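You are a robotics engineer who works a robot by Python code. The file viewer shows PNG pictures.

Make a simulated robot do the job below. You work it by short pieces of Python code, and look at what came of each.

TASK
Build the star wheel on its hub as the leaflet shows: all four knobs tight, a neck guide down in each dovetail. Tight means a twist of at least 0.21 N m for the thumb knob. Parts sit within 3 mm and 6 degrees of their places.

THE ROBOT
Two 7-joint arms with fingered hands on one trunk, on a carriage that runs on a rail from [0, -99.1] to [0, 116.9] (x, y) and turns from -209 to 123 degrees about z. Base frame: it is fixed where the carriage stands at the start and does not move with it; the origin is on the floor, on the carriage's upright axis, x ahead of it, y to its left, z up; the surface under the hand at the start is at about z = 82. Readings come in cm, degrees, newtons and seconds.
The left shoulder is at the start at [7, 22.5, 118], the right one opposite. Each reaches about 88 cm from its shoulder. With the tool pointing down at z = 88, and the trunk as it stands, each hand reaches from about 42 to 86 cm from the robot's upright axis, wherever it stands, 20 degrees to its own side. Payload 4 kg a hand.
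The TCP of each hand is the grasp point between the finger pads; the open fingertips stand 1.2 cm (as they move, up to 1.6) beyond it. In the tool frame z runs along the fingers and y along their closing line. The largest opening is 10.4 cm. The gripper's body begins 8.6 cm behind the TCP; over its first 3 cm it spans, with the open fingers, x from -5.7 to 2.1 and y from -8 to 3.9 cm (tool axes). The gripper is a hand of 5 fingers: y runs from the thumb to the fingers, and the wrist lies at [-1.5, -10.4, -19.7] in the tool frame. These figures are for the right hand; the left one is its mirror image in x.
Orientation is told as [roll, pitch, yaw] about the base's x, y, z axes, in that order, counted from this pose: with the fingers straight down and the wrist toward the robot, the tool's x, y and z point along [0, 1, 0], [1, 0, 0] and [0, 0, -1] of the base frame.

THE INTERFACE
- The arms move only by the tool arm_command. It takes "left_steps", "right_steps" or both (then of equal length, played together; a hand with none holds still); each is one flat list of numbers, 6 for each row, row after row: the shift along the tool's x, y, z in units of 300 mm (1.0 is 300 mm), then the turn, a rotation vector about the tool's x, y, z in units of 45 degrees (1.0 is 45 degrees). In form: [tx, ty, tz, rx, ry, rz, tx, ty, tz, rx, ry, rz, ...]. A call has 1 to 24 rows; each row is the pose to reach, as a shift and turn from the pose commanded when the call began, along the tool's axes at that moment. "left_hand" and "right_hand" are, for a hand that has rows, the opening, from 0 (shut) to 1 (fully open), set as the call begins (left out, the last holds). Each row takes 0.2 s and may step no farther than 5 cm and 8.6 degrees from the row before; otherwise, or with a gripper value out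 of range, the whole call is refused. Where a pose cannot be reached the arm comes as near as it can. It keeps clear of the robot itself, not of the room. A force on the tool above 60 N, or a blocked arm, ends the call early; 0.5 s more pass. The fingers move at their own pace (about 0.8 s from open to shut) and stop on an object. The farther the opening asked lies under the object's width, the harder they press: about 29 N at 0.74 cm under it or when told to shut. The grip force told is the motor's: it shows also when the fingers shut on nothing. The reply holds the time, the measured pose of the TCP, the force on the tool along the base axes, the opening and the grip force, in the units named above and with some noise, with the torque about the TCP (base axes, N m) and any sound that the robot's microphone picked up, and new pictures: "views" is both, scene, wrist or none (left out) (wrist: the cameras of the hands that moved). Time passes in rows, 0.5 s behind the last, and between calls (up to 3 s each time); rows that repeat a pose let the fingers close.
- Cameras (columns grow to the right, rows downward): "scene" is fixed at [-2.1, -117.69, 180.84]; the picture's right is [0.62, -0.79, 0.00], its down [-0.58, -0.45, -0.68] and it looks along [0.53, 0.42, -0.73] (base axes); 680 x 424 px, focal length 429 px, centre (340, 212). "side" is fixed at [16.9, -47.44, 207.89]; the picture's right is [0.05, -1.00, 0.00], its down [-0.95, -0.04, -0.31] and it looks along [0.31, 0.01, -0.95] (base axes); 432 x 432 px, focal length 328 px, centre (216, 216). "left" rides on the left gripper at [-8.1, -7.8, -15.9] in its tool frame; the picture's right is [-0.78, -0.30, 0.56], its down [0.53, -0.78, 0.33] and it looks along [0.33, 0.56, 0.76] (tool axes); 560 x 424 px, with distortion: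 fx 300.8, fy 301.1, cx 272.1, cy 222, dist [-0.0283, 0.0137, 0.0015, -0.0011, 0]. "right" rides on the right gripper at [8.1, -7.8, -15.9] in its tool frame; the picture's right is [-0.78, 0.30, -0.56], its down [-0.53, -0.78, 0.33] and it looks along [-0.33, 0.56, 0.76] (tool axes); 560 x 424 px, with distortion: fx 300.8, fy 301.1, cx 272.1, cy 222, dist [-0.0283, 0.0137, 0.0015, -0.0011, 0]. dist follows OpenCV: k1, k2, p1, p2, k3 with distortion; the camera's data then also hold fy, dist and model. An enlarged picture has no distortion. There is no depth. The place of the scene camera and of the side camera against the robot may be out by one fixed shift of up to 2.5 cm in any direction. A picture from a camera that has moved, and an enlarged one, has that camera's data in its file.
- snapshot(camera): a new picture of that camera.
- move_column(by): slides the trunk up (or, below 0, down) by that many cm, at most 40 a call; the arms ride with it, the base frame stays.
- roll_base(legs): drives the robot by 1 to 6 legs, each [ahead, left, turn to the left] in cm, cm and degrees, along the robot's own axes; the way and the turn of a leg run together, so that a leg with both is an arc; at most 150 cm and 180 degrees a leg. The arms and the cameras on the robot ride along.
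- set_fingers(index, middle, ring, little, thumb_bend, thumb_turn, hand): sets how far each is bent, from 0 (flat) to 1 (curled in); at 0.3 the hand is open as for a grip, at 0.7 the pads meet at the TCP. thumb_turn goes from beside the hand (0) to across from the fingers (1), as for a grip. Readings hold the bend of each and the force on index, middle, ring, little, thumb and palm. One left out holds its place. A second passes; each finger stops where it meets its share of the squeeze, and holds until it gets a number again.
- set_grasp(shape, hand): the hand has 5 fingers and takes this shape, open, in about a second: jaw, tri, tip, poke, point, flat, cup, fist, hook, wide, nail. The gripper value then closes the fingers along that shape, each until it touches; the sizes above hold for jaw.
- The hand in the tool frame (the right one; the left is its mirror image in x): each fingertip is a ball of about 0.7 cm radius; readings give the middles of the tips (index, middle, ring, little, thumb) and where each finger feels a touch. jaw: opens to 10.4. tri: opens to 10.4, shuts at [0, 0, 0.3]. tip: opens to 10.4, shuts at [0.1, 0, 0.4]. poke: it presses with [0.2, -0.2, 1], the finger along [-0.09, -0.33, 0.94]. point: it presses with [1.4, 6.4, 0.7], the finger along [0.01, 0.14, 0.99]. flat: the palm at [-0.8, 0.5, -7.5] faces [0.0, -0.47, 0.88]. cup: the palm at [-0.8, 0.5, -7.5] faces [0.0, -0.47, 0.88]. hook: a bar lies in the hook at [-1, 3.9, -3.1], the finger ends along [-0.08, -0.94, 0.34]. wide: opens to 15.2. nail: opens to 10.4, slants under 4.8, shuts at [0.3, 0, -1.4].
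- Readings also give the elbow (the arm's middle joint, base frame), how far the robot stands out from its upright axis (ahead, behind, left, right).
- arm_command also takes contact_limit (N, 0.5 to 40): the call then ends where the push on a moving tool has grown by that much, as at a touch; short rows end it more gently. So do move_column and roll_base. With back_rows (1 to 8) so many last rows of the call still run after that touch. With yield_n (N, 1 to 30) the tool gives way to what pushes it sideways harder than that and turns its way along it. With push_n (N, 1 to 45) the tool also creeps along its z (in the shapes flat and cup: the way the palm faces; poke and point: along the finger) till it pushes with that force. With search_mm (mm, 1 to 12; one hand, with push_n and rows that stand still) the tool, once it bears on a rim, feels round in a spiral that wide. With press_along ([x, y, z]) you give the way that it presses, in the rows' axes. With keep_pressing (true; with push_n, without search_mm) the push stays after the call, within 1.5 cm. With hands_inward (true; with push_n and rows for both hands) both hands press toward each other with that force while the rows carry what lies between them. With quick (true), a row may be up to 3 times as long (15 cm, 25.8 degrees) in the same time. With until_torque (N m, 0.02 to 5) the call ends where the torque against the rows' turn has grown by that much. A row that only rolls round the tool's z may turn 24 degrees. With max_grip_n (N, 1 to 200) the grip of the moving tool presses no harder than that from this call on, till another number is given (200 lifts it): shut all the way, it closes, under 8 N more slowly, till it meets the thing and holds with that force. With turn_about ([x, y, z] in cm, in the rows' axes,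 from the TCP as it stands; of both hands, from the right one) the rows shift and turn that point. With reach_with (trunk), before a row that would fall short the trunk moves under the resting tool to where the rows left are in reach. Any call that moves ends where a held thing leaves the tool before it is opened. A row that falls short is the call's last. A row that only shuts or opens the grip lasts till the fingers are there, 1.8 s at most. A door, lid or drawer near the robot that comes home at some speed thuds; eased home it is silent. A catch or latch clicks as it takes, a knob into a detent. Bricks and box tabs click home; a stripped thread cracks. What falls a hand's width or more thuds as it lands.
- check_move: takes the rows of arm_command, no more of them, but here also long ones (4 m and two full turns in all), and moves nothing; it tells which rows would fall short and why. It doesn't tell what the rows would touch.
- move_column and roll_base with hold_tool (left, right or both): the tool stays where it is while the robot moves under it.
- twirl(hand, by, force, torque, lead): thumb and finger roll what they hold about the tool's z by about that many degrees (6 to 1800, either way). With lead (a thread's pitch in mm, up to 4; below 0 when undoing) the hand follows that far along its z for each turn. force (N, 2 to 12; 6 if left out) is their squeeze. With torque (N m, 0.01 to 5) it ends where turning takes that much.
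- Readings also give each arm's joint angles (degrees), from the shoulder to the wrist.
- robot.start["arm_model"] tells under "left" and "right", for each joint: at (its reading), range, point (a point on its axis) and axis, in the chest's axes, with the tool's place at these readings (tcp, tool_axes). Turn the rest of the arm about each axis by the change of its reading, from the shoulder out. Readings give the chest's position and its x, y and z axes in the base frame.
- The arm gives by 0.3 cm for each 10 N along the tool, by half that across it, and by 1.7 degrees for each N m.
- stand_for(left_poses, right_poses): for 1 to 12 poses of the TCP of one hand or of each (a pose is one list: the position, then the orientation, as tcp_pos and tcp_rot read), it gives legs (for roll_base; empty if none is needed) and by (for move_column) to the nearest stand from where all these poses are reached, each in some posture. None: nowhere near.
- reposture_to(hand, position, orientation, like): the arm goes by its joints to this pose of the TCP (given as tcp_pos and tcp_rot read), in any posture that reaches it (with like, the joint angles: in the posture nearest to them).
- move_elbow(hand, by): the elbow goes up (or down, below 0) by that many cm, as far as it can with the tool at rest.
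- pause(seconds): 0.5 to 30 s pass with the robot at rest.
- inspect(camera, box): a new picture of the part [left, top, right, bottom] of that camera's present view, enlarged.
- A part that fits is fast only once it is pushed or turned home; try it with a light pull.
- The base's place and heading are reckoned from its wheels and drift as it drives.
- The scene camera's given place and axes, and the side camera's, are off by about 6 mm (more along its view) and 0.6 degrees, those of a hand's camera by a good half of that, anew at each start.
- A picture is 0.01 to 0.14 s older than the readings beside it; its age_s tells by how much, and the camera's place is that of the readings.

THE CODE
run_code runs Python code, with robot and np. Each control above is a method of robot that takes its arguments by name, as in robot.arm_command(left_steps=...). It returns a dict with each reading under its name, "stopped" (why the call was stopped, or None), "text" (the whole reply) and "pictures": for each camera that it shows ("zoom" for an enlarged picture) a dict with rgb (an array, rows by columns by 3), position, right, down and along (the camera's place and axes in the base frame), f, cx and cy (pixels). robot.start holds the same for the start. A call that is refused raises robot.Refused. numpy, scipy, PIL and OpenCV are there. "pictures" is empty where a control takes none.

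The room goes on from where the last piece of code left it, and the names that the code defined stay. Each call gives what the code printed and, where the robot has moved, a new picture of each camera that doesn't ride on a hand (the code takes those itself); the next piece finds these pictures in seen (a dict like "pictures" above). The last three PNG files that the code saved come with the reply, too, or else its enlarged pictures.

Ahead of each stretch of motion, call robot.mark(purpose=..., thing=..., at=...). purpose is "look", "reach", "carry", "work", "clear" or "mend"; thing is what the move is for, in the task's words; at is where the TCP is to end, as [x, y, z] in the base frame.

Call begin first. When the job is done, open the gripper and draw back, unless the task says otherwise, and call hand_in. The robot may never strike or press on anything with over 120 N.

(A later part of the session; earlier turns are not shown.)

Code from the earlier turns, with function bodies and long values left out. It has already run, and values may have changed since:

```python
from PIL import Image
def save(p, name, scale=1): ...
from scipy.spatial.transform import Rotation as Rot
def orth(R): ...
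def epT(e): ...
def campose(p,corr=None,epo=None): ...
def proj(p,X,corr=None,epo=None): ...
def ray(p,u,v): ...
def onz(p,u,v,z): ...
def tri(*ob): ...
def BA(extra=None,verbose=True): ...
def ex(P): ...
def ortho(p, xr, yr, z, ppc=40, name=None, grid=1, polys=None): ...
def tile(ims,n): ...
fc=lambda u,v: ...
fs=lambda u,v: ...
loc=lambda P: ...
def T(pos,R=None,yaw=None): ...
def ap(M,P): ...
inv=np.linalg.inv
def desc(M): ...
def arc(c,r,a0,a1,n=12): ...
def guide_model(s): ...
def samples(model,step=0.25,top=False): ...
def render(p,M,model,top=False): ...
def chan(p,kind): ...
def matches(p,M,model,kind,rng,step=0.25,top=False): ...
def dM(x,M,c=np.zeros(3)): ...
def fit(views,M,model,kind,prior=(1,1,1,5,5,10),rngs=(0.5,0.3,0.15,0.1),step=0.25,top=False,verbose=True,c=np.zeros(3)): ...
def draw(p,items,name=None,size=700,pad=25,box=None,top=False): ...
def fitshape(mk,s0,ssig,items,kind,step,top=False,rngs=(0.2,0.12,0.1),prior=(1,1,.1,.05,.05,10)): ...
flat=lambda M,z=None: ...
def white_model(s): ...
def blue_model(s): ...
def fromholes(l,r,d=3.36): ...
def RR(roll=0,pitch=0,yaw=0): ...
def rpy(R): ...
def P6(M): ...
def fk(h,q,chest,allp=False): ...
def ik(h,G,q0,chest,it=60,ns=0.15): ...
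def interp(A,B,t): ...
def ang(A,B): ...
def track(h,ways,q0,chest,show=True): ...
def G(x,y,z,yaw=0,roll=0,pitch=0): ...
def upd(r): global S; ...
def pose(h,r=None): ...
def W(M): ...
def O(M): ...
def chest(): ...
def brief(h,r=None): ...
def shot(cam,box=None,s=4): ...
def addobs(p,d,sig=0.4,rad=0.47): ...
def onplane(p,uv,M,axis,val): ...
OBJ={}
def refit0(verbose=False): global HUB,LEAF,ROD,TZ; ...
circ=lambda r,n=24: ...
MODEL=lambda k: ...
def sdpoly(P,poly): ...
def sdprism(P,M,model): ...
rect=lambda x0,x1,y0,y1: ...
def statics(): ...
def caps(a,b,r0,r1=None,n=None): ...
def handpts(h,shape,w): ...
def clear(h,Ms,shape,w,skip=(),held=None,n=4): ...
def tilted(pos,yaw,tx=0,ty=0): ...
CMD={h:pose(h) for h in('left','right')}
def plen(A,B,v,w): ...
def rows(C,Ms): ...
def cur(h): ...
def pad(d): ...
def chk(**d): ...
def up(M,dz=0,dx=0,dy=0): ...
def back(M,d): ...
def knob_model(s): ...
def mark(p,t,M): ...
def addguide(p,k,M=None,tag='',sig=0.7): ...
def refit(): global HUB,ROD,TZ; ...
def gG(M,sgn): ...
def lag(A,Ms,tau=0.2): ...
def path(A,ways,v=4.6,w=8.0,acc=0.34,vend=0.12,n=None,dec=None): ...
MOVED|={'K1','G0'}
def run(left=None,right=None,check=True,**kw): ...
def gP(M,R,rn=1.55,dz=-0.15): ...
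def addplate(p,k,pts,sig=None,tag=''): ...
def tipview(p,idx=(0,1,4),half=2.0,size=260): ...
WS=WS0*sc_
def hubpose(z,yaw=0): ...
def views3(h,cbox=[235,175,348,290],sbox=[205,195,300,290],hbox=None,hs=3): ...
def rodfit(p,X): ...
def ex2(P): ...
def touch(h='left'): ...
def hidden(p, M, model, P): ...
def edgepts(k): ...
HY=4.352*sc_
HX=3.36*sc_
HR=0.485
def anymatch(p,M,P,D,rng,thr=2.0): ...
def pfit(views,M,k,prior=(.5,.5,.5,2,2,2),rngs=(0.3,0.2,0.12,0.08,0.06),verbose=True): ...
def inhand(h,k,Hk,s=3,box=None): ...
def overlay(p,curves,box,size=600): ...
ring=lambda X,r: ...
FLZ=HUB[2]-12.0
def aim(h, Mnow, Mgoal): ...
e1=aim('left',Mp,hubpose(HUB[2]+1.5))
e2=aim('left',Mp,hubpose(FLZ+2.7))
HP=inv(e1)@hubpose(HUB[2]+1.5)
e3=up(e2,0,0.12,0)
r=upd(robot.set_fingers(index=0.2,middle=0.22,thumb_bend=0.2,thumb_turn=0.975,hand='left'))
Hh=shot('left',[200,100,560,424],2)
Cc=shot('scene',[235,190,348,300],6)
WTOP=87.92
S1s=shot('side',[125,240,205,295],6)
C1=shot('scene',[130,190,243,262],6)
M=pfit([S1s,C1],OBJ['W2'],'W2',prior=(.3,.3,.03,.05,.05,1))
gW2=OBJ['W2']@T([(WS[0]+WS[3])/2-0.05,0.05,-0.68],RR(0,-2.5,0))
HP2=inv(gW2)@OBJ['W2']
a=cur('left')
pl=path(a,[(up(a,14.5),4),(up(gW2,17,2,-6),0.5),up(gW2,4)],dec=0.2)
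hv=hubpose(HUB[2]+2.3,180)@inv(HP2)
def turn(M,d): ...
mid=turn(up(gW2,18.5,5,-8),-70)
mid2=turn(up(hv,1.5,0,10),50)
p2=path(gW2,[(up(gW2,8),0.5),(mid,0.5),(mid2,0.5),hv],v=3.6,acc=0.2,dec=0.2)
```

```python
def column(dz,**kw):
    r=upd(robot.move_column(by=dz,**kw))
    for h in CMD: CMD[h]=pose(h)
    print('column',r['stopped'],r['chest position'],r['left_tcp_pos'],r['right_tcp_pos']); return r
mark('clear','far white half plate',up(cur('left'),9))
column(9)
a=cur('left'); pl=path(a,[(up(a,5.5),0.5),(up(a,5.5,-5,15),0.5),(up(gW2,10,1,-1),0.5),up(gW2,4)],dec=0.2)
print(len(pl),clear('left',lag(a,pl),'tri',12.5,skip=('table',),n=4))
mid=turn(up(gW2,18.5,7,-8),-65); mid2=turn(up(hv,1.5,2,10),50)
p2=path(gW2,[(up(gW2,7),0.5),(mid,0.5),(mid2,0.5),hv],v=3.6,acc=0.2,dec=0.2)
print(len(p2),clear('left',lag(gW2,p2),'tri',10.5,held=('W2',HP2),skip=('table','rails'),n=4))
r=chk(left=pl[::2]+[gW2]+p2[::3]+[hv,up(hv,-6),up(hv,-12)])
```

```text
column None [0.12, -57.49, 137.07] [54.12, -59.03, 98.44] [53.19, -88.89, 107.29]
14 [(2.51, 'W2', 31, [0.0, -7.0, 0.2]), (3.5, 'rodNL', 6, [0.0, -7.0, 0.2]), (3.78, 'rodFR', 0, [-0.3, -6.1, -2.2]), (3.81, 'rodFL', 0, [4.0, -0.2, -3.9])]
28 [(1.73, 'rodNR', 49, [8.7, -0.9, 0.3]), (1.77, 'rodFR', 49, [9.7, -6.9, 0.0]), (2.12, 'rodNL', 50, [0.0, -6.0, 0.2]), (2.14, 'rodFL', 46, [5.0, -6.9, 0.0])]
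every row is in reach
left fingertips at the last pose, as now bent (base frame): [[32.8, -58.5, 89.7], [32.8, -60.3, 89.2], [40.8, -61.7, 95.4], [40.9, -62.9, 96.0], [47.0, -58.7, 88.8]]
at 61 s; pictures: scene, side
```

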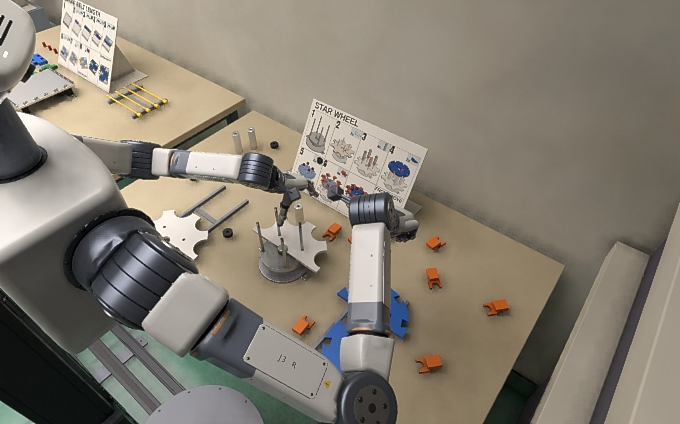

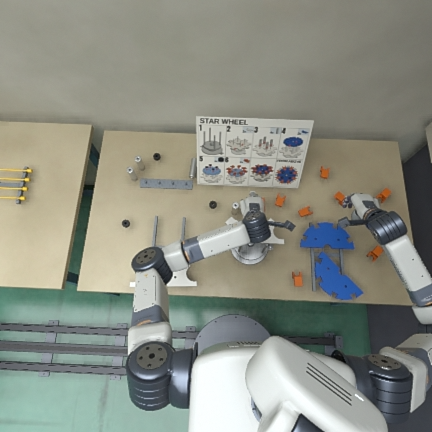

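```python
mark('reach','near white half plate',gW2)
r=run(left=pl)
p=shot('left',[200,100,560,424],2); save(p,'a.png',1.2)
Mh=pfit([p],OBJ['W2'],'W2',rngs=(0.6,0.4,0.25,0.15,0.1,0.06)); print(desc(OBJ['W2']))
```

```text
left t 64.5 stop None pos [36.5, -26.58, 87.97] [0.1, -2.5, 3.4] F [0.1, -0.7, 0.4] Tq [0.01, -0.01, 0.0] w 12.64 g 0.1
   bend [0.2, 0.22, 1.0, 1.0, 0.23, 0.95] ff [0.0, 0.1, 0.0, 0.1, 0.0, 0.0] q [7.7, 71.0, -63.5, 120.8, -8.9, -50.0, 90.5] elb [10.1, -3.44, 124.73]
   tips [[-0.73, 7.29, -0.34], [1.09, 7.27, 0.09], [2.54, -0.43, -6.48], [3.71, -0.48, -7.1], [-0.42, -6.92, -0.24]]
   off target [-0.07  0.09  0.22] 0.16
   >> ["left joints allow a turn about the tool's z of: [40.0, -90.0]"]
[ 29.67 -26.74  84.53  -0.1   -0.05   3.01] [('le', 414, 0.01)] holes [[32.83, -22.17, 84.53], [33.29, -30.94, 84.54]]
[ 29.68 -26.95  84.43   0.     0.     3.15]
at 65 s; pictures: scene, side, a.png
```

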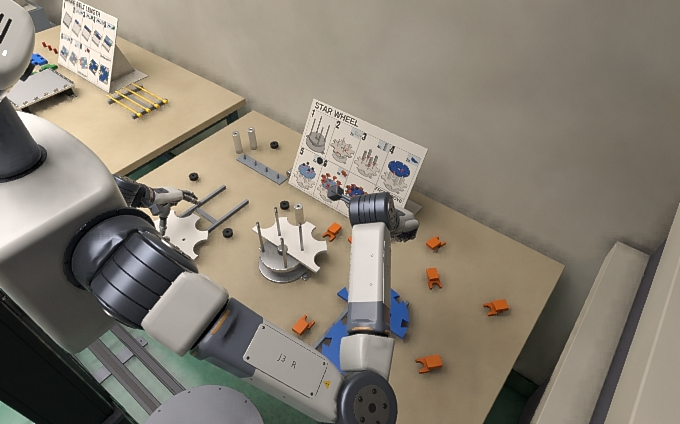

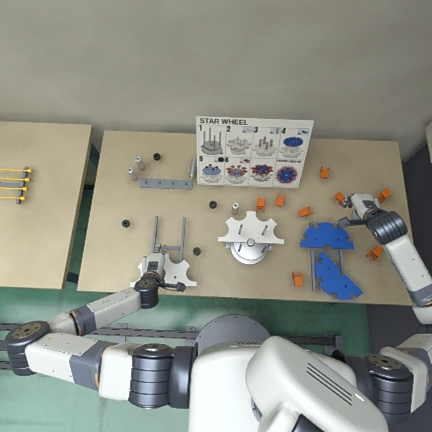

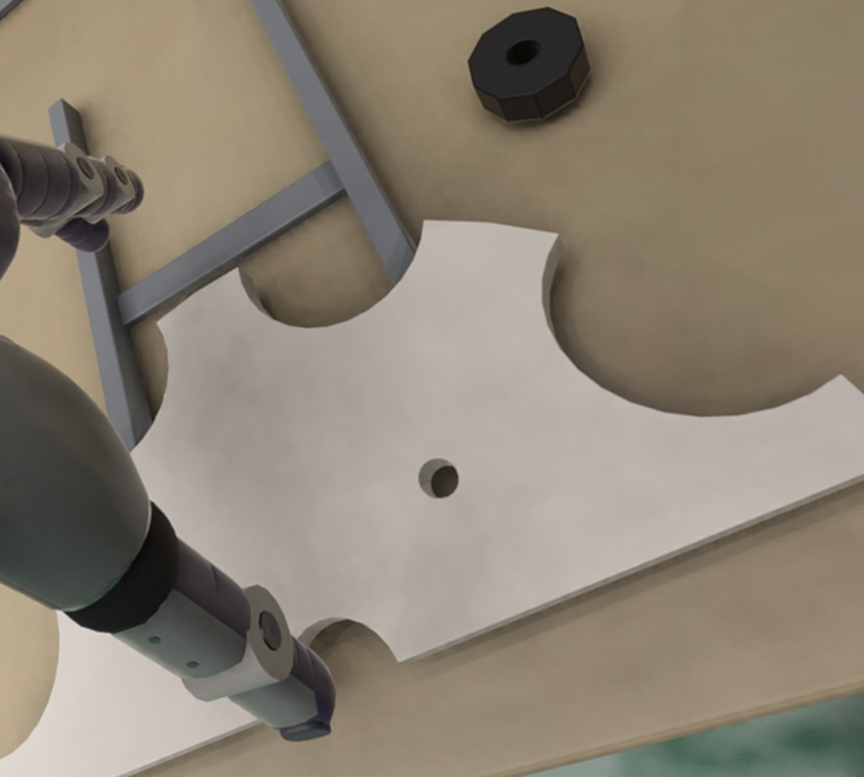

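```python
Mw=flat(Mh,84.48); gW2=Mw@T([(WS[0]+WS[3])/2-0.05,0.08,-0.70],RR(0,-2.5,0))
r=run(left=path(cur('left'),[(up(gW2,2.2),0.5),gW2],v=1.6,dec=0.2))
assert np.linalg.norm(r['left_contact_force'])<3
r=run(left=[cur('left')]*2,lw=0,max_grip_n=18,check=False); touch()
HP,p=inhand('left','W2',inv(W(pose('left')))@Mw,2); save(p,'a.png',1.2)
```

```text
left t 66.1 stop None pos [36.52, -26.46, 83.82] [0.2, -2.5, 3.4] F [0.7, 0.7, -0.9] Tq [0.01, 0.03, 0.0] w 12.64 g 0.0
   bend [0.2, 0.22, 1.0, 1.0, 0.23, 0.95] ff [0.0, 0.0, 0.1, 0.1, 0.0, 0.0] q [6.1, 66.1, -63.7, 113.4, -12.9, -46.8, 91.7] elb [9.8, -4.95, 121.95]
   tips [[-0.73, 7.29, -0.34], [1.09, 7.27, 0.09], [2.54, -0.43, -6.48], [3.71, -0.48, -7.1], [-0.42, -6.92, -0.24]]
   off target [-0.04 -0.02  0.04] 0.34
   >> ["left joints allow a turn about the tool's z of: [310.0, -120.0]"]
left t 67.0 stop None pos [36.63, -26.47, 83.99] [0.2, -2.5, 3.5] F [0.1, -0.4, 2.1] Tq [-0.01, -0.01, -0.08] w 10.21 g 17.9
   bend [0.29, 0.3, 0.97, 0.98, 0.26, 0.97] ff [11.4, 7.9, 0.0, 0.0, 18.4, 0.0] q [6.0, 66.2, -63.6, 113.5, -13.0, -46.9, 91.8] elb [9.8, -4.95, 121.95]
   tips [[-0.88, 6.1, 0.21], [0.88, 5.94, 0.34], [2.5, -0.74, -5.81], [3.65, -0.77, -6.52], [-0.11, -6.14, 0.11]]
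   off target [ 0.08 -0.02  0.2 ] 0.3
   >> ["left joints allow a turn about the tool's z of: [310.0, -120.0]"]
   ['left_touch: [[-0.93, 5.41, -0.12], [0.87, 5.43, 0.39], -, -, [-0.11, -5.44, -0.43]]']
[ 29.63 -26.88  84.52  -0.07   0.03   3.01] [('le', 371, 0.03)] holes [[32.79, -22.31, 84.52], [33.25, -31.09, 84.53]]
  in hand [[-0.15, -5.5, -0.77], [-0.22, 5.41, -0.29], [4.24, -3.62, -0.67], [-4.56, -3.68, -0.71]]
at 67 s; pictures: scene, side, a.png
```

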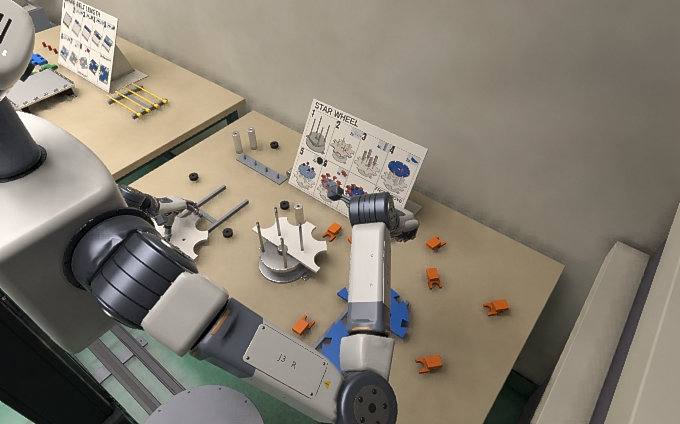

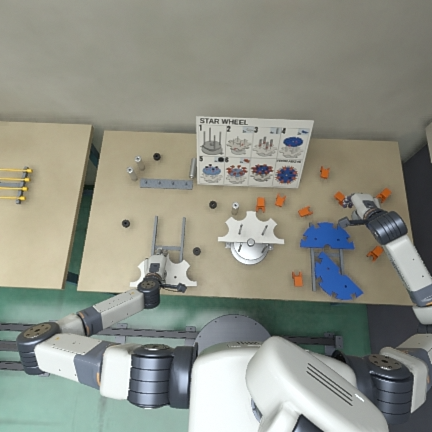

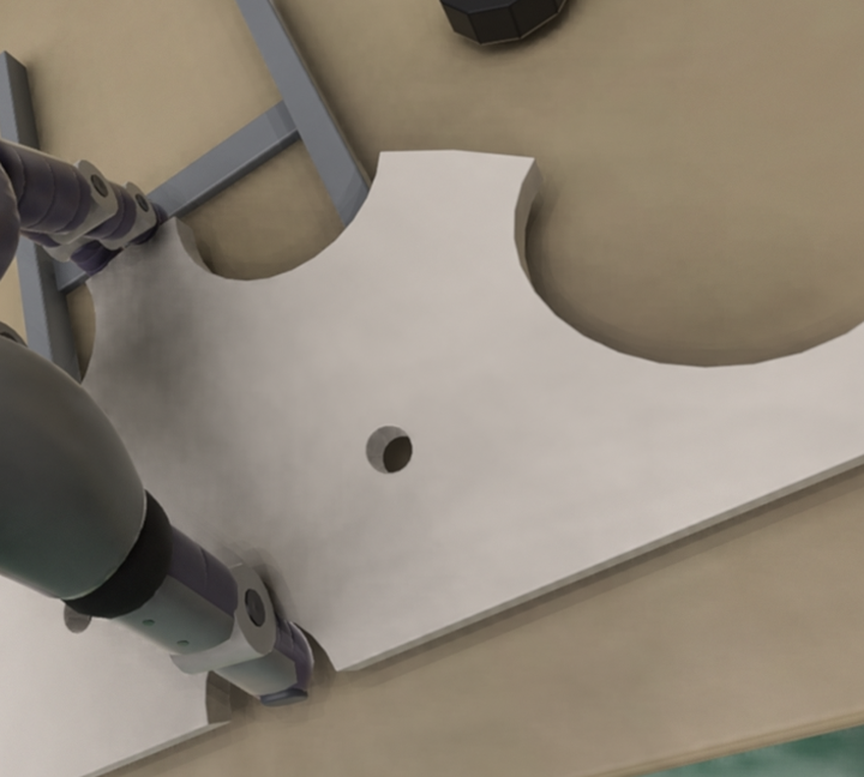

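```python
mark('carry','near white half plate',hubpose(WTOP,180)@inv(HP))
a=cur('left'); r=run(left=path(a,[up(a,3.5)],v=1.3)); touch()
HP,p=inhand('left','W2',HP,2)
assert ap(HP,[1.55,0,0])[2]<-0.2 and ap(HP,[12.47,0,0])[2]<0.1 and not r['stopped']
a=cur('left'); hv=hubpose(HUB[2]+2.3,180)@inv(HP)
mid=turn(up(a,15,6,-6),-62); mid2=turn(up(hv,1.6,2,10),50)
p2=path(a,[(mid,0.5),(mid2,0.5),hv],v=3.6,w=8.5,acc=0.4,dec=0.3)
cl=clear('left',lag(a,p2),'tri',10.5,held=('W2',HP),skip=('table','rails'),n=4); print(len(p2),cl)
if cl[0][0]>1 and len(p2)<=25:
    if len(p2)==25: print('25 rows')
    else:
        r=run(left=p2); touch()
        HP,Hh=inhand('left','W2',HP,3)
        Cc=shot('scene',[215,180,328,300],6); Ss=shot('side',[205,205,300,295],6); save(Hh,'a.png'); save(Cc,'b.png',1.4); save(Ss,'c.png',1.5)
```

```text
left t 68.5 stop None pos [36.54, -26.59, 87.37] [0.3, -2.5, 3.4] F [0.7, -0.8, -1.9] Tq [0.0, -0.06, 0.01] w 10.4 g 17.4
   bend [0.29, 0.3, 1.0, 1.0, 0.3, 0.96] ff [11.7, 8.3, 0.0, 0.0, 19.9, 0.0] q [6.7, 70.2, -62.5, 119.7, -9.2, -49.5, 90.1] elb [9.94, -3.83, 123.98]
   tips [[-0.81, 6.05, 0.2], [1.05, 5.83, 0.44], [2.49, -0.53, -6.51], [3.66, -0.61, -7.04], [-0.32, -6.03, 0.1]]
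   off target [-0.04 -0.14  0.01] 0.2
   >> ["left joints allow a turn about the tool's z of: [40.0, -110.0]"]
   ['left_touch: [[-0.86, 5.49, -0.02], [0.91, 5.42, 0.4], -, -, [-0.35, -5.4, -0.61]]']
[ 29.76 -27.12  87.86   3.6    0.28   3.95] [('le', 355, 0.05)] holes [[32.84, -22.51, 88.12], [33.44, -31.26, 87.57]]
  in hand [[-0.26, -5.29, -0.71], [-0.13, 5.62, -0.18], [4.15, -3.48, -0.88], [-4.63, -3.4, -0.37]]
24 [(1.78, 'rodNR', 43, [8.4, -1.5, -0.0]), (1.84, 'rodFR', 42, [10.3, -6.9, -0.4]), (2.19, 'rodFL', 39, [5.6, -6.9, -0.1]), (2.31, 'rodNL', 43, [0.0, -6.0, 0.2])]
Traceback (most recent call last):
  File "code52", line 13, in <module>
    r=run(left=p2); touch()
  File "code31", line 7, in run
    if not t.startswith('every row is in reach'): raise RuntimeError(t)
                                                  ^^^^^^^^^^^^^^^^^^^^^
RuntimeError: left hand would fall short: row 23, 24 (row 23: joint 6, 7 at its end (1 is at the shoulder); short by 0.4 cm and 113.0 degrees; another posture of the arm reaches the last pose; with reach_with the robot looks for a place from which the rows are in reach)
left fingertips at the last pose, as now bent (base frame): [[34.1, -58.3, 101.3], [34.1, -60.1, 101.0], [40.8, -62.1, 107.4], [41.0, -63.3, 107.9], [46.1, -59.0, 100.7]]
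at 68 s; pictures: scene, side, 350_zoom.png, 351_zoom.png, 352_zoom.png
```

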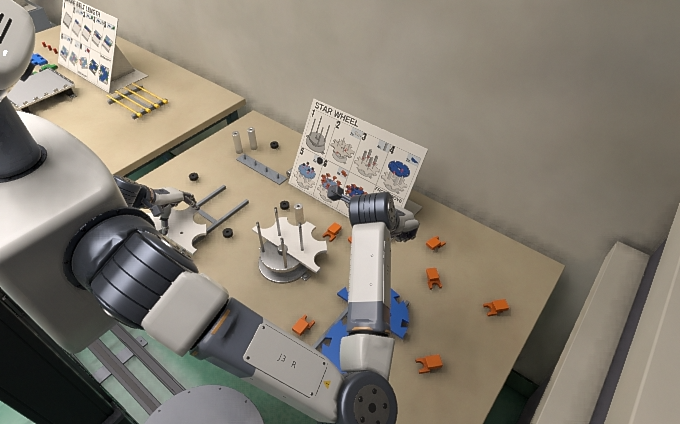

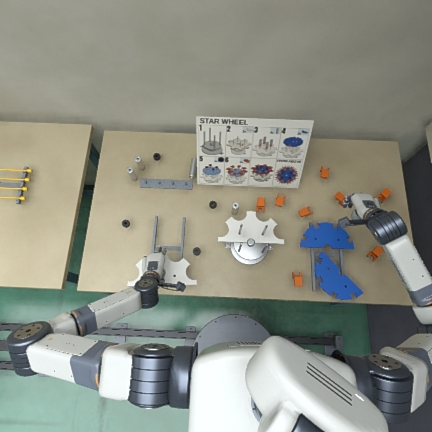

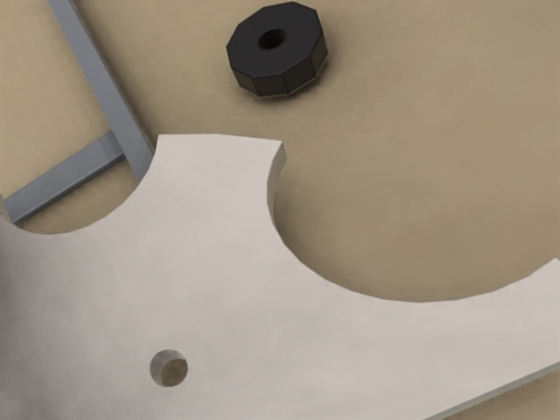

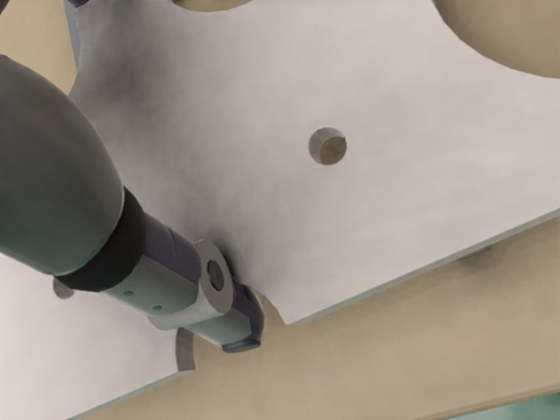

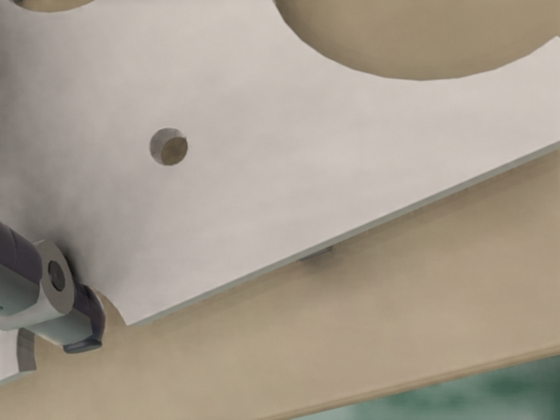

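```python
def rows(C,Ms):
    o=[]; prev=np.zeros(3)
    for M in Ms:
        D=inv(C)@M; v=Rot.from_matrix(D[:3,:3]).as_rotvec(); n=np.linalg.norm(v)
        if n>1e-6:
            alt=v*(1-2*np.pi/n)
            if np.linalg.norm(alt-prev)<np.linalg.norm(v-prev): v=alt
        prev=v; o+=list(D[:3,3]/30)+list(v/np.radians(45))
    return [round(float(x),6) for x in o]
HP,p=inhand('left','W2',HP,2)
r=chk(left=p2)
R_=np.array(rows(CMD['left'],[O(M) for M in p2])).reshape(-1,6); print(np.linalg.norm(np.diff(np.vstack([np.zeros(6),R_]),axis=0)[:,3:],axis=1)*45)
save(p,'a.png')
```

```text
[ 29.76 -27.12  87.86   3.59   0.29   3.95] [('le', 352, 0.05)] holes [[32.84, -22.51, 88.12], [33.44, -31.26, 87.57]]
  in hand [[-0.26, -5.29, -0.71], [-0.13, 5.62, -0.18], [4.15, -3.48, -0.88], [-4.63, -3.4, -0.37]]
every row is in reach
left fingertips at the last pose, as now bent (base frame): [[34.1, -58.3, 101.3], [34.1, -60.1, 101.0], [40.8, -62.1, 107.4], [41.0, -63.3, 107.9], [46.1, -59.0, 100.7]]
[2.706 6.077 8.395 8.469 8.469 8.469 8.469 8.469 8.469 8.469 8.47  8.47  8.47  8.47  8.47  8.47  8.47  8.47  8.471 8.472 8.473 7.343 4.817 2.285]
at 68 s; pictures: scene, side, a.png
```

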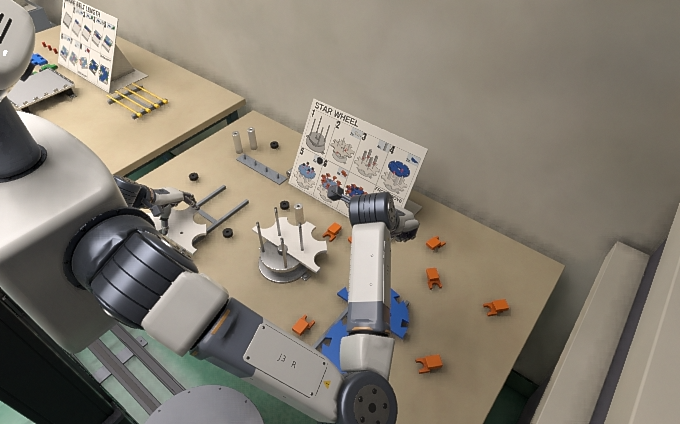

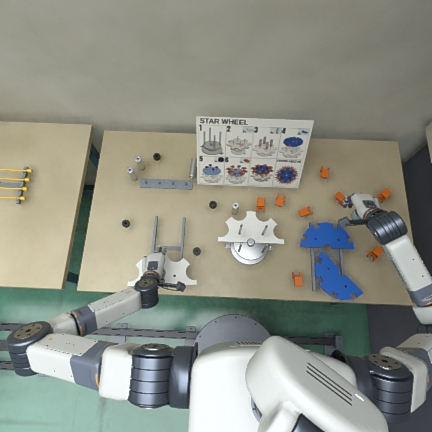

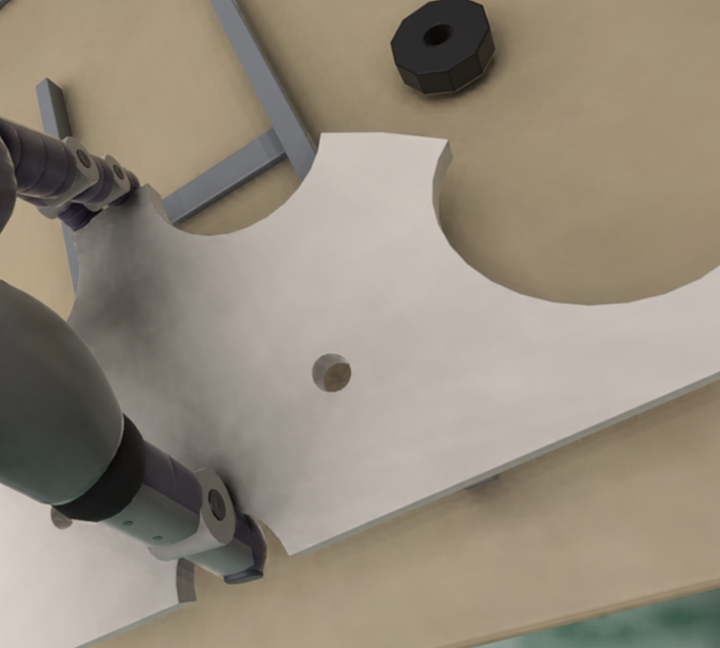

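```python
hv=hubpose(HUB[2]+2.6,180)@inv(HP); mid=turn(up(a,15.5,6,-6),-62); mid2=turn(up(hv,1.9,2,10),50)
p2=path(a,[(mid,0.5),(mid2,0.5),hv],v=3.6,w=8.5,acc=0.4,dec=0.3); print(len(p2))
r=run(left=p2); touch()
HP,Hh=inhand('left','W2',HP,3)
Cc=shot('scene',[215,180,328,300],6); Ss=shot('side',[205,205,300,295],6); save(Hh,'a.png'); save(Cc,'b.png',1.4); save(Ss,'c.png',1.5)
```

```text
24
left t 73.6 stop None pos [40.15, -59.27, 101.39] [-3.4, -2.8, 179.7] F [-0.5, 0.5, -1.6] Tq [-0.01, 0.04, -0.01] w 10.16 g 17.9
   bend [0.3, 0.3, 1.0, 1.0, 0.3, 0.96] ff [10.7, 8.7, 0.0, 0.0, 19.8, 0.0] q [67.3, 7.7, -86.7, 76.2, 104.5, -101.8, -107.7] elb [38.65, -32.9, 124.07]
   tips [[-0.81, 6.05, 0.2], [1.05, 5.83, 0.44], [2.49, -0.53, -6.51], [3.75, -0.6, -7.12], [-0.22, -6.06, 0.19]]
   off target [ 0.   -0.01  0.08] 0.22
   >> ["left joints allow a turn about the tool's z of: [80.0, -190.0]"]
   ['left_touch: [[-0.82, 5.47, -0.07], [0.99, 5.44, 0.35], -, -, [-0.23, -5.28, -0.5]]']
[  47.13  -58.99  101.63   -0.96   -0.41 -179.77] [('le', 355, 0.08)] holes [[43.76, -63.39, 101.58], [43.72, -54.61, 101.73]]
  in hand [[-0.21, -5.43, -0.51], [-0.06, 5.48, -0.06], [4.21, -3.63, -0.62], [-4.58, -3.53, -0.24]]
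at 74 s; pictures: scene, side, a.png, b.png, c.png
```

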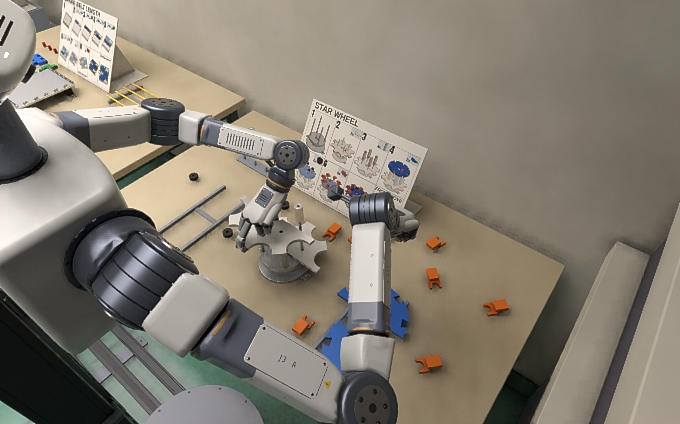

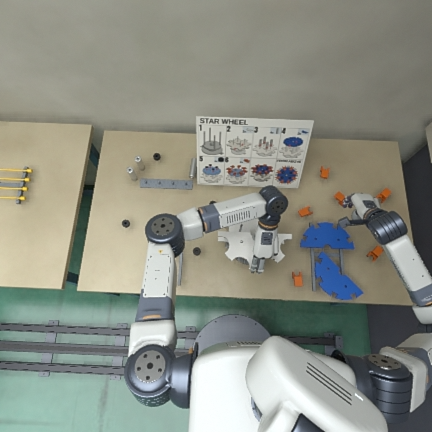

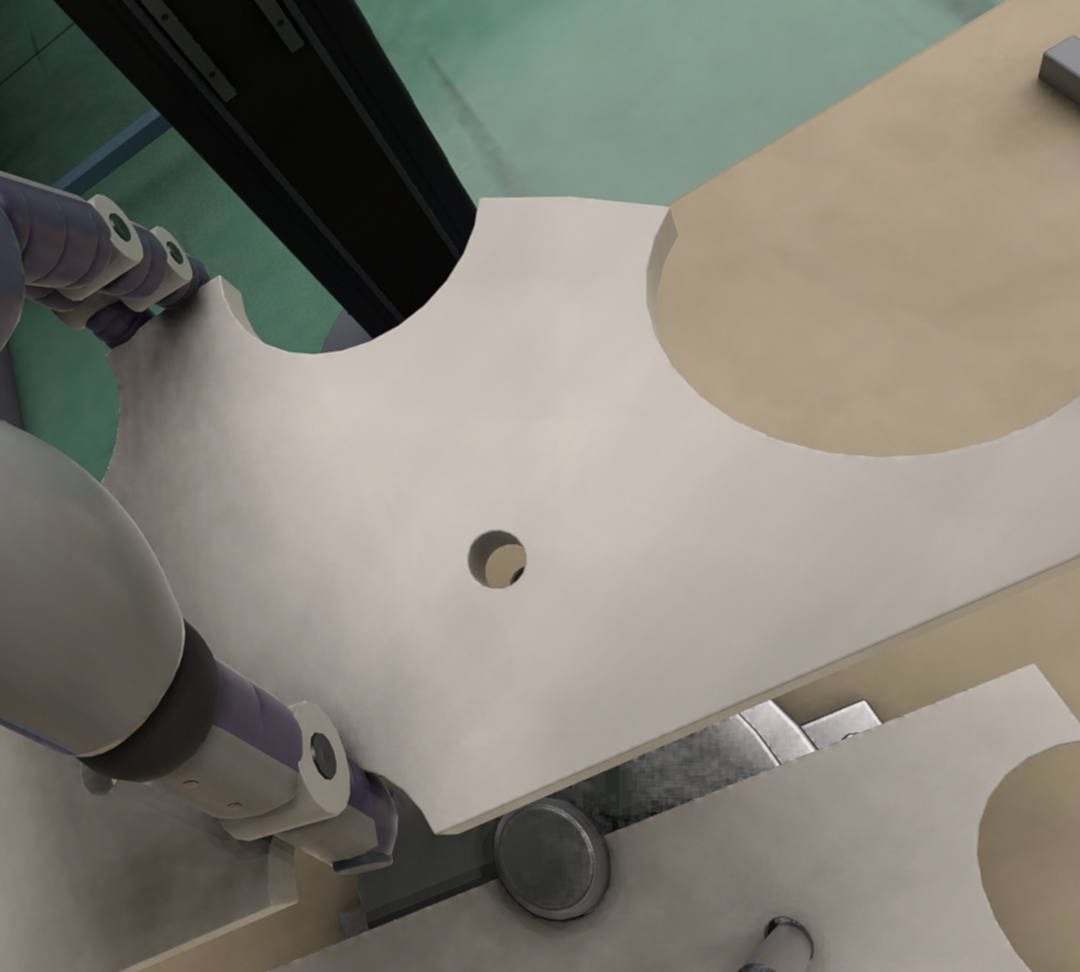

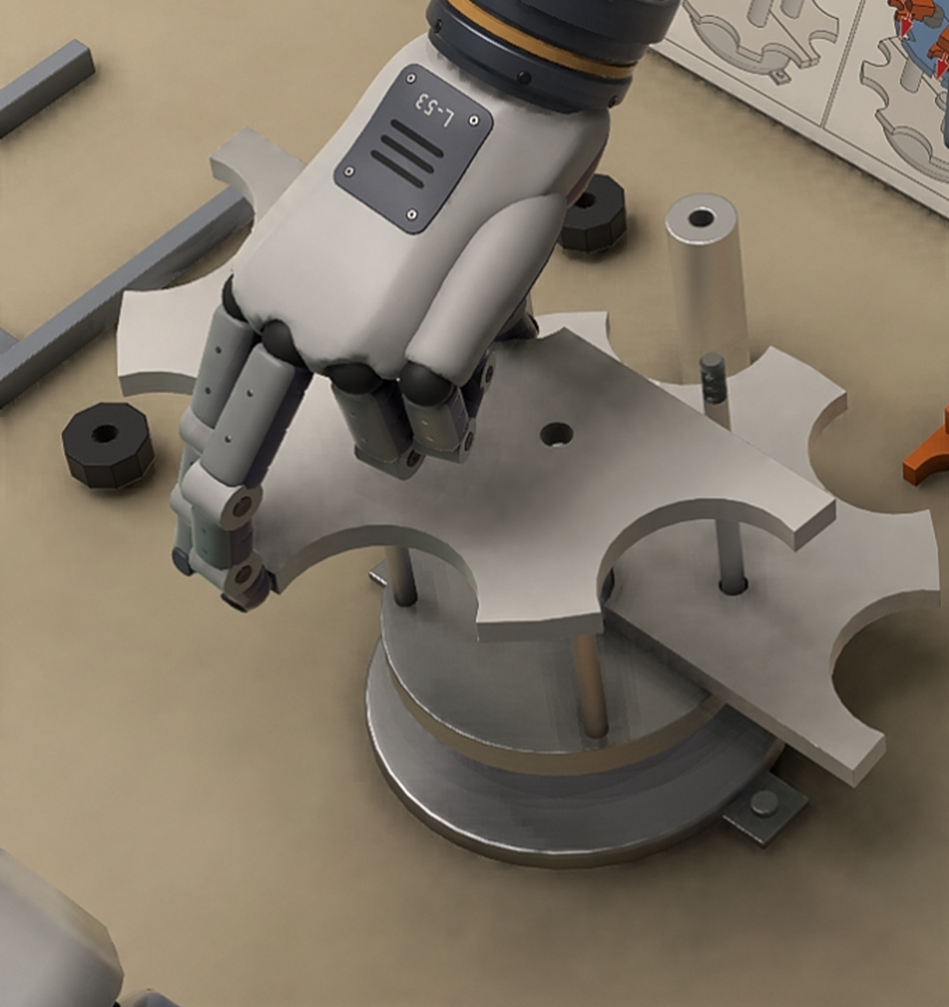

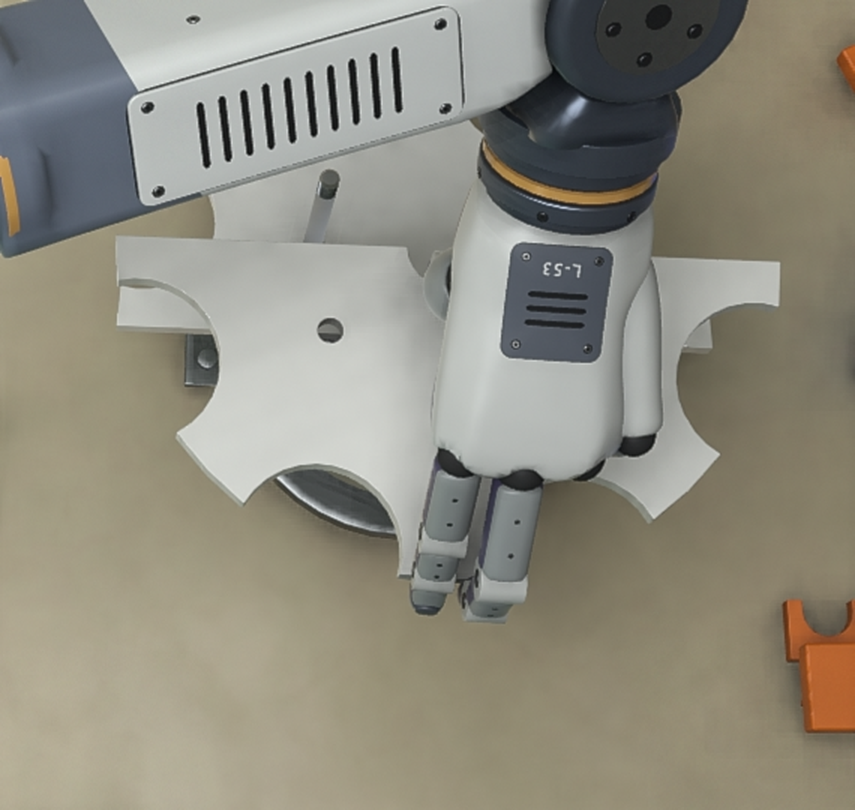

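```python
Mh=W(pose('left'))@HP
Mcs=pfit([Cc,Ss],Mh,'W2'); Mcs=pfit([Cc,Ss],Mcs,'W2',rngs=(0.15,0.1,0.08))
print(ap(hubpose(0,180),[[HX,HY,0],[HX,-HY,0]]))
cs=[ap(Mcs,ring(np.array([HX,s*HY,0]),HR)) for s in(1,-1)]+[ring(ROD[k],0.3) for k in ROD]
ims=[]
for p,X in((Cc,ap(Mcs,[HX,HY,0])),(Ss,ap(Mcs,[HX,-HY,0])),(Cc,ROD['FR']),(Ss,ROD['FL'])):
    v=proj(p,X); ims.append(overlay(p,cs,[v[0]-25,v[1]-25,v[0]+25,v[1]+25],350))
cs=[ap(Mh,ring(np.array([HX,s*HY,0]),HR)) for s in(1,-1)]+[ring(ROD[k]-[0,0,0.15],0.4) for k in ROD]
v=proj(Hh,ap(Mh,[HX,-HY,0])); ims.append(overlay(Hh,cs,[v[0]-50,v[1]-50,v[0]+70,v[1]+70],350))
Image.fromarray(tile(ims,3)).save('a.png')
```

```text
[  47.11  -58.93  101.62   -0.73   -0.61 -179.68] [('sc', 499, 0.17), ('si', 538, 0.11)] holes [[43.75, -63.34, 101.6], [43.7, -54.55, 101.71]]
[  47.11  -58.93  101.62   -0.73   -0.61 -179.68] [('sc', 499, 0.17), ('si', 538, 0.11)] holes [[43.75, -63.34, 101.6], [43.7, -54.55, 101.71]]
[[ 43.601 -63.345   0.   ]
 [ 43.619 -54.561   0.   ]]
at 74 s; pictures: a.png
```

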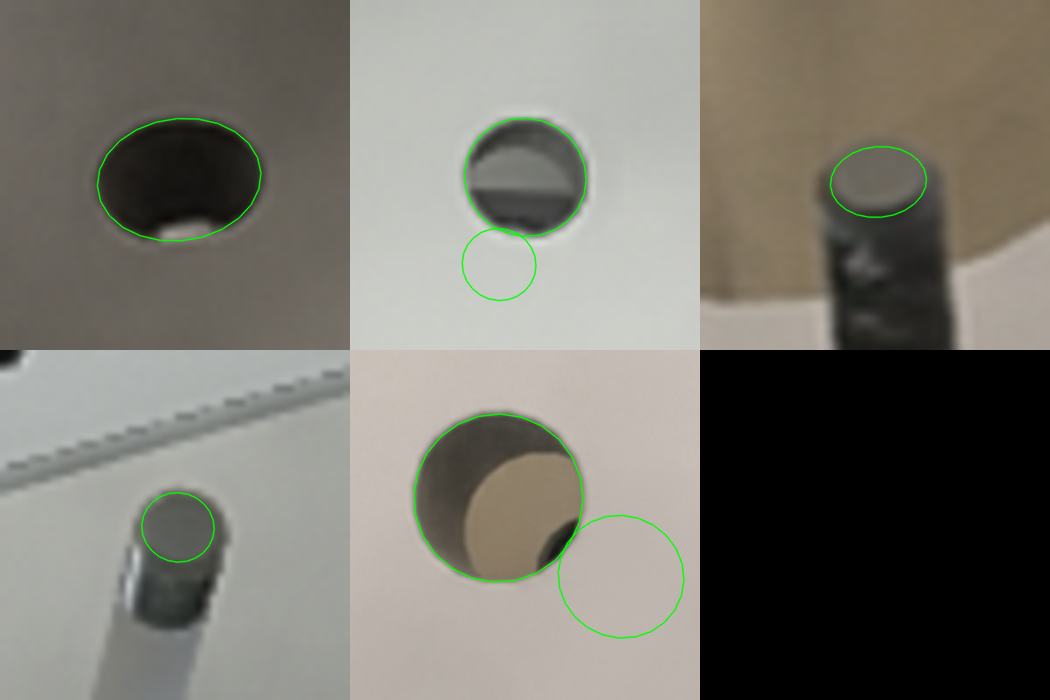

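```python
Mp=Mcs.copy(); Mp[:3,:3]=interp(Mcs,Mh,0.5)[:3,:3]
def insert_path(a,e1,e2,slow=(0.25,0.5,0.8,1.2,1.7),n=8):
    L=np.linalg.norm(e1[:3,3]-e2[:3,3]); s=[x for x in slow if x<L]
    return [interp(a,e1,0.6),e1]+[interp(e1,e2,t) for t in np.r_[np.array(s)/L,np.linspace(s[-1]/L,1,n+1)[1:]]]
a=cur('left'); e1=aim('left',Mp,up(hubpose(HUB[2]+1.5,180),0,-0.02)); e2=aim('left',Mp,up(hubpose(89.95,180),0,-0.03)); HP=inv(W(pose('left')))@Mp
print(P6(a),P6(e1),P6(e2)); mark('carry','near white half plate',e2)
r=run(left=insert_path(a,e1,e2),contact_limit=7); touch()
Cc=shot('scene',[235,190,348,300],6); save(Cc,'b.png',1.4)
Mc=pfit([Cc],W(pose('left'))@HP,'W2',prior=(.1,.1,.5,2,2,1))
Hh=shot('left',[200,100,560,424],2); save(Hh,'a.png',1.3)
```

```text
[ 40.13 -59.12 101.34  -3.33  -2.82 179.44] [ 40.   -59.12 100.39  -2.56  -2.28 179.13] [ 39.99 -59.12  89.66  -2.56  -2.28 179.13]
left t 76.2 stop stopped in row 9 (left hand): the force on the tool changed by as much as was asked; the commanded pose now lies on the row's line, as far along as the tool got pos [39.86, -59.2, 98.24] [-2.5, -2.3, 179.1] F [1.2, 0.3, -2.5] Tq [0.0, 0.02, 0.02] w 10.15 g 17.9
   bend [0.3, 0.3, 1.0, 1.0, 0.3, 0.96] ff [10.0, 8.8, 0.1, 0.0, 20.7, 0.0] q [64.4, 7.3, -87.7, 74.3, 101.3, -99.6, -110.8] elb [37.97, -33.08, 122.6]
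   tips [[-0.81, 6.05, 0.2], [1.05, 5.83, 0.44], [2.49, -0.53, -6.51], [3.75, -0.6, -7.12], [-0.29, -6.08, 0.06]]
   off target [-0.15  0.06  8.58] 0.18
   >> ["left joints allow a turn about the tool's z of: [80.0, -200.0]", "stopped in row 9 (left hand): the force on the tool changed by as much as was asked; the commanded pose now lies on the row's line, as far along as the tool got"]
   ['left_touch: [[-0.78, 5.55, 0.08], [1.07, 5.39, 0.42], -, -, [-0.32, -5.44, -0.51]]']
[  46.97  -58.85   98.27    0.41   -0.03 -180.  ] [('sc', 439, 0.1)] holes [[43.58, -63.25, 98.3], [43.58, -54.46, 98.24]]
at 76 s; pictures: scene, side, b.png, a.png
```

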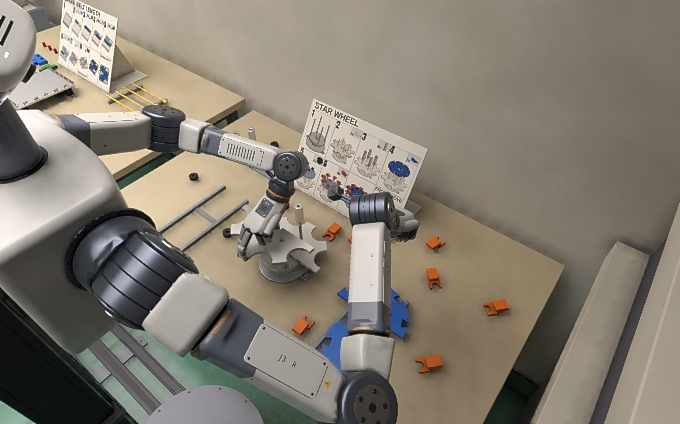

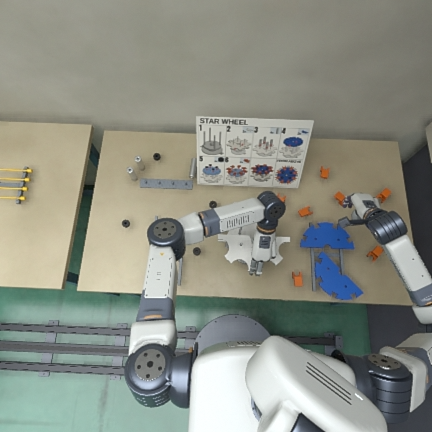

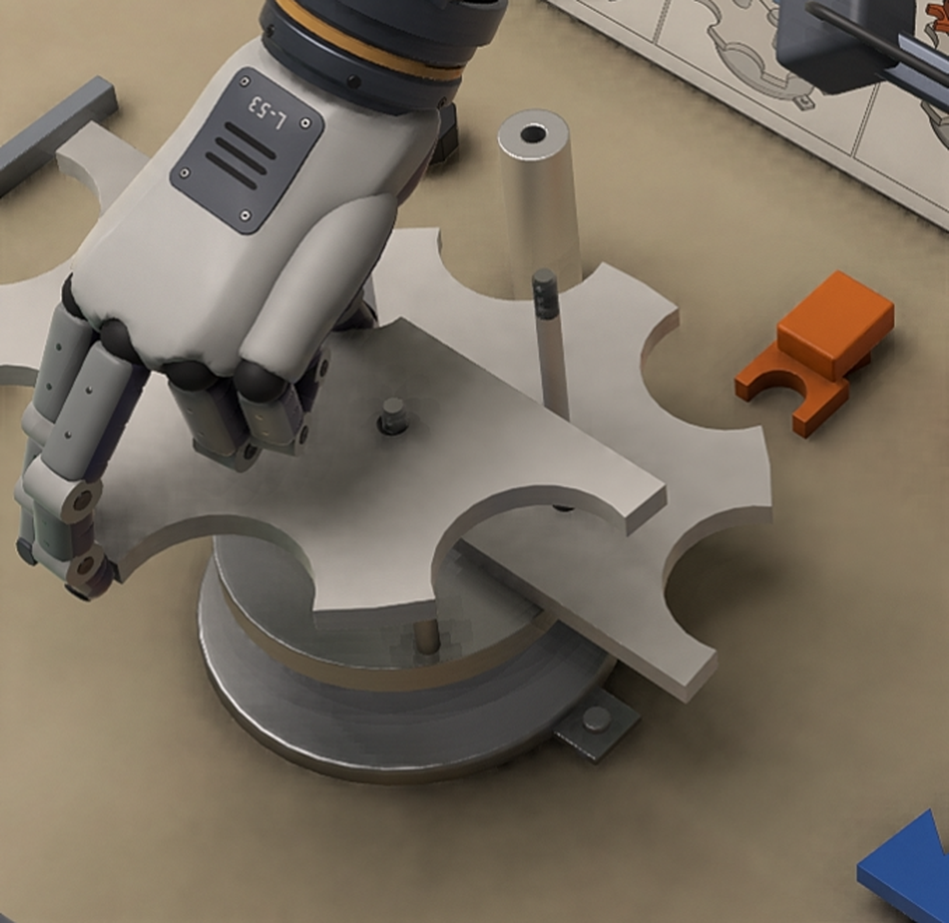

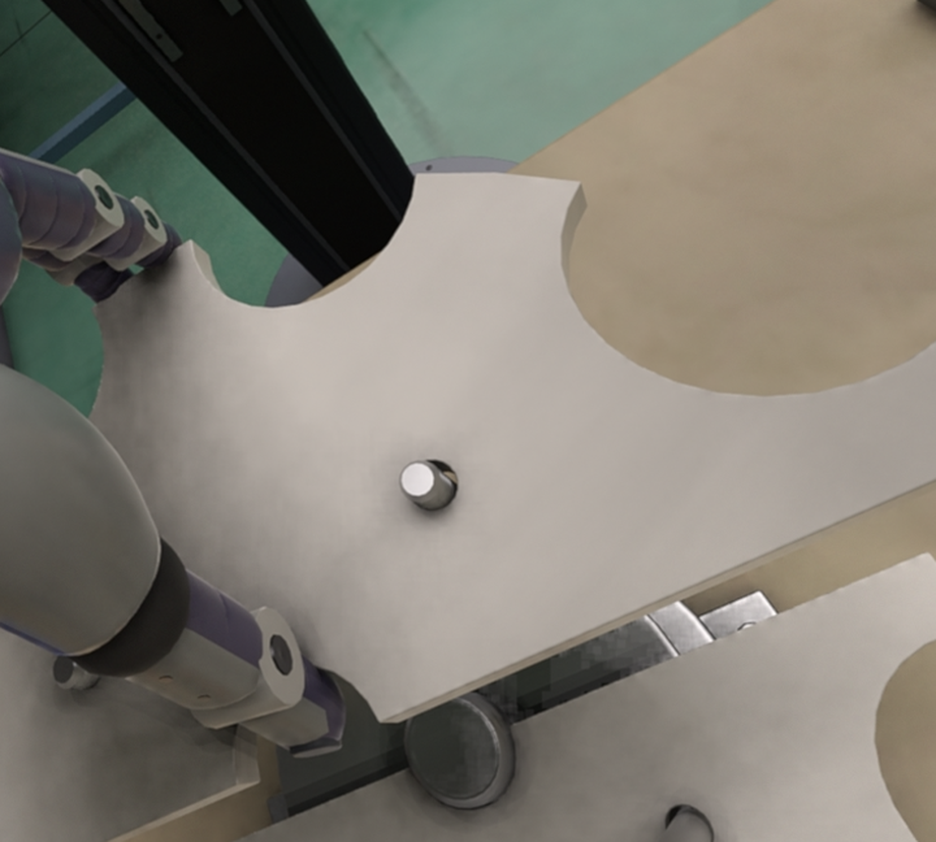

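```python
a=cur('left'); e3=up(e2,0,0.05,-0.03)
pl=[interp(up(a,0,0.08),e3,t) for t in np.r_[0.04,0.1,np.linspace(0.2,1,9)]]
r=run(left=pl,contact_limit=8); touch()
Cc=shot('scene',[235,190,348,300],6); save(Cc,'b.png',1.4)
Mc=pfit([Cc],W(pose('left'))@HP,'W2',prior=(.1,.1,.5,2,2,1))
Hh=shot('left',[200,100,560,424],2); save(Hh,'a.png',1.3)
```

```text
left t 80.1 stop None pos [40.09, -59.37, 89.68] [-2.3, -1.9, 179.1] F [-0.4, -0.4, 1.7] Tq [-0.02, -0.25, -0.1] w 10.2 g 17.7
   bend [0.29, 0.3, 1.0, 1.0, 0.3, 0.96] ff [9.2, 9.1, 0.1, 0.0, 21.3, 2.7] q [57.9, 3.2, -90.6, 62.0, 95.1, -95.0, -120.0] elb [35.77, -35.6, 118.86]
   tips [[-0.81, 6.05, 0.2], [0.98, 5.92, 0.4], [2.49, -0.53, -6.51], [3.75, -0.6, -7.12], [-0.33, -5.99, 0.23]]
   off target [ 0.03 -0.08  0.02] 0.49
   >> ["left joints allow a turn about the tool's z of: [70.0, -230.0]"]
   ['left_touch: [[-0.83, 5.56, 0.06], [0.96, 5.52, 0.44], -, -, [-0.36, -5.49, -0.37]]']
[ 47.02 -59.    89.87   0.56   0.04 180.  ] [('sc', 478, 0.09)] holes [[43.63, -63.39, 89.91], [43.63, -54.61, 89.82]]
at 80 s; pictures: scene, side, b.png, a.png
```

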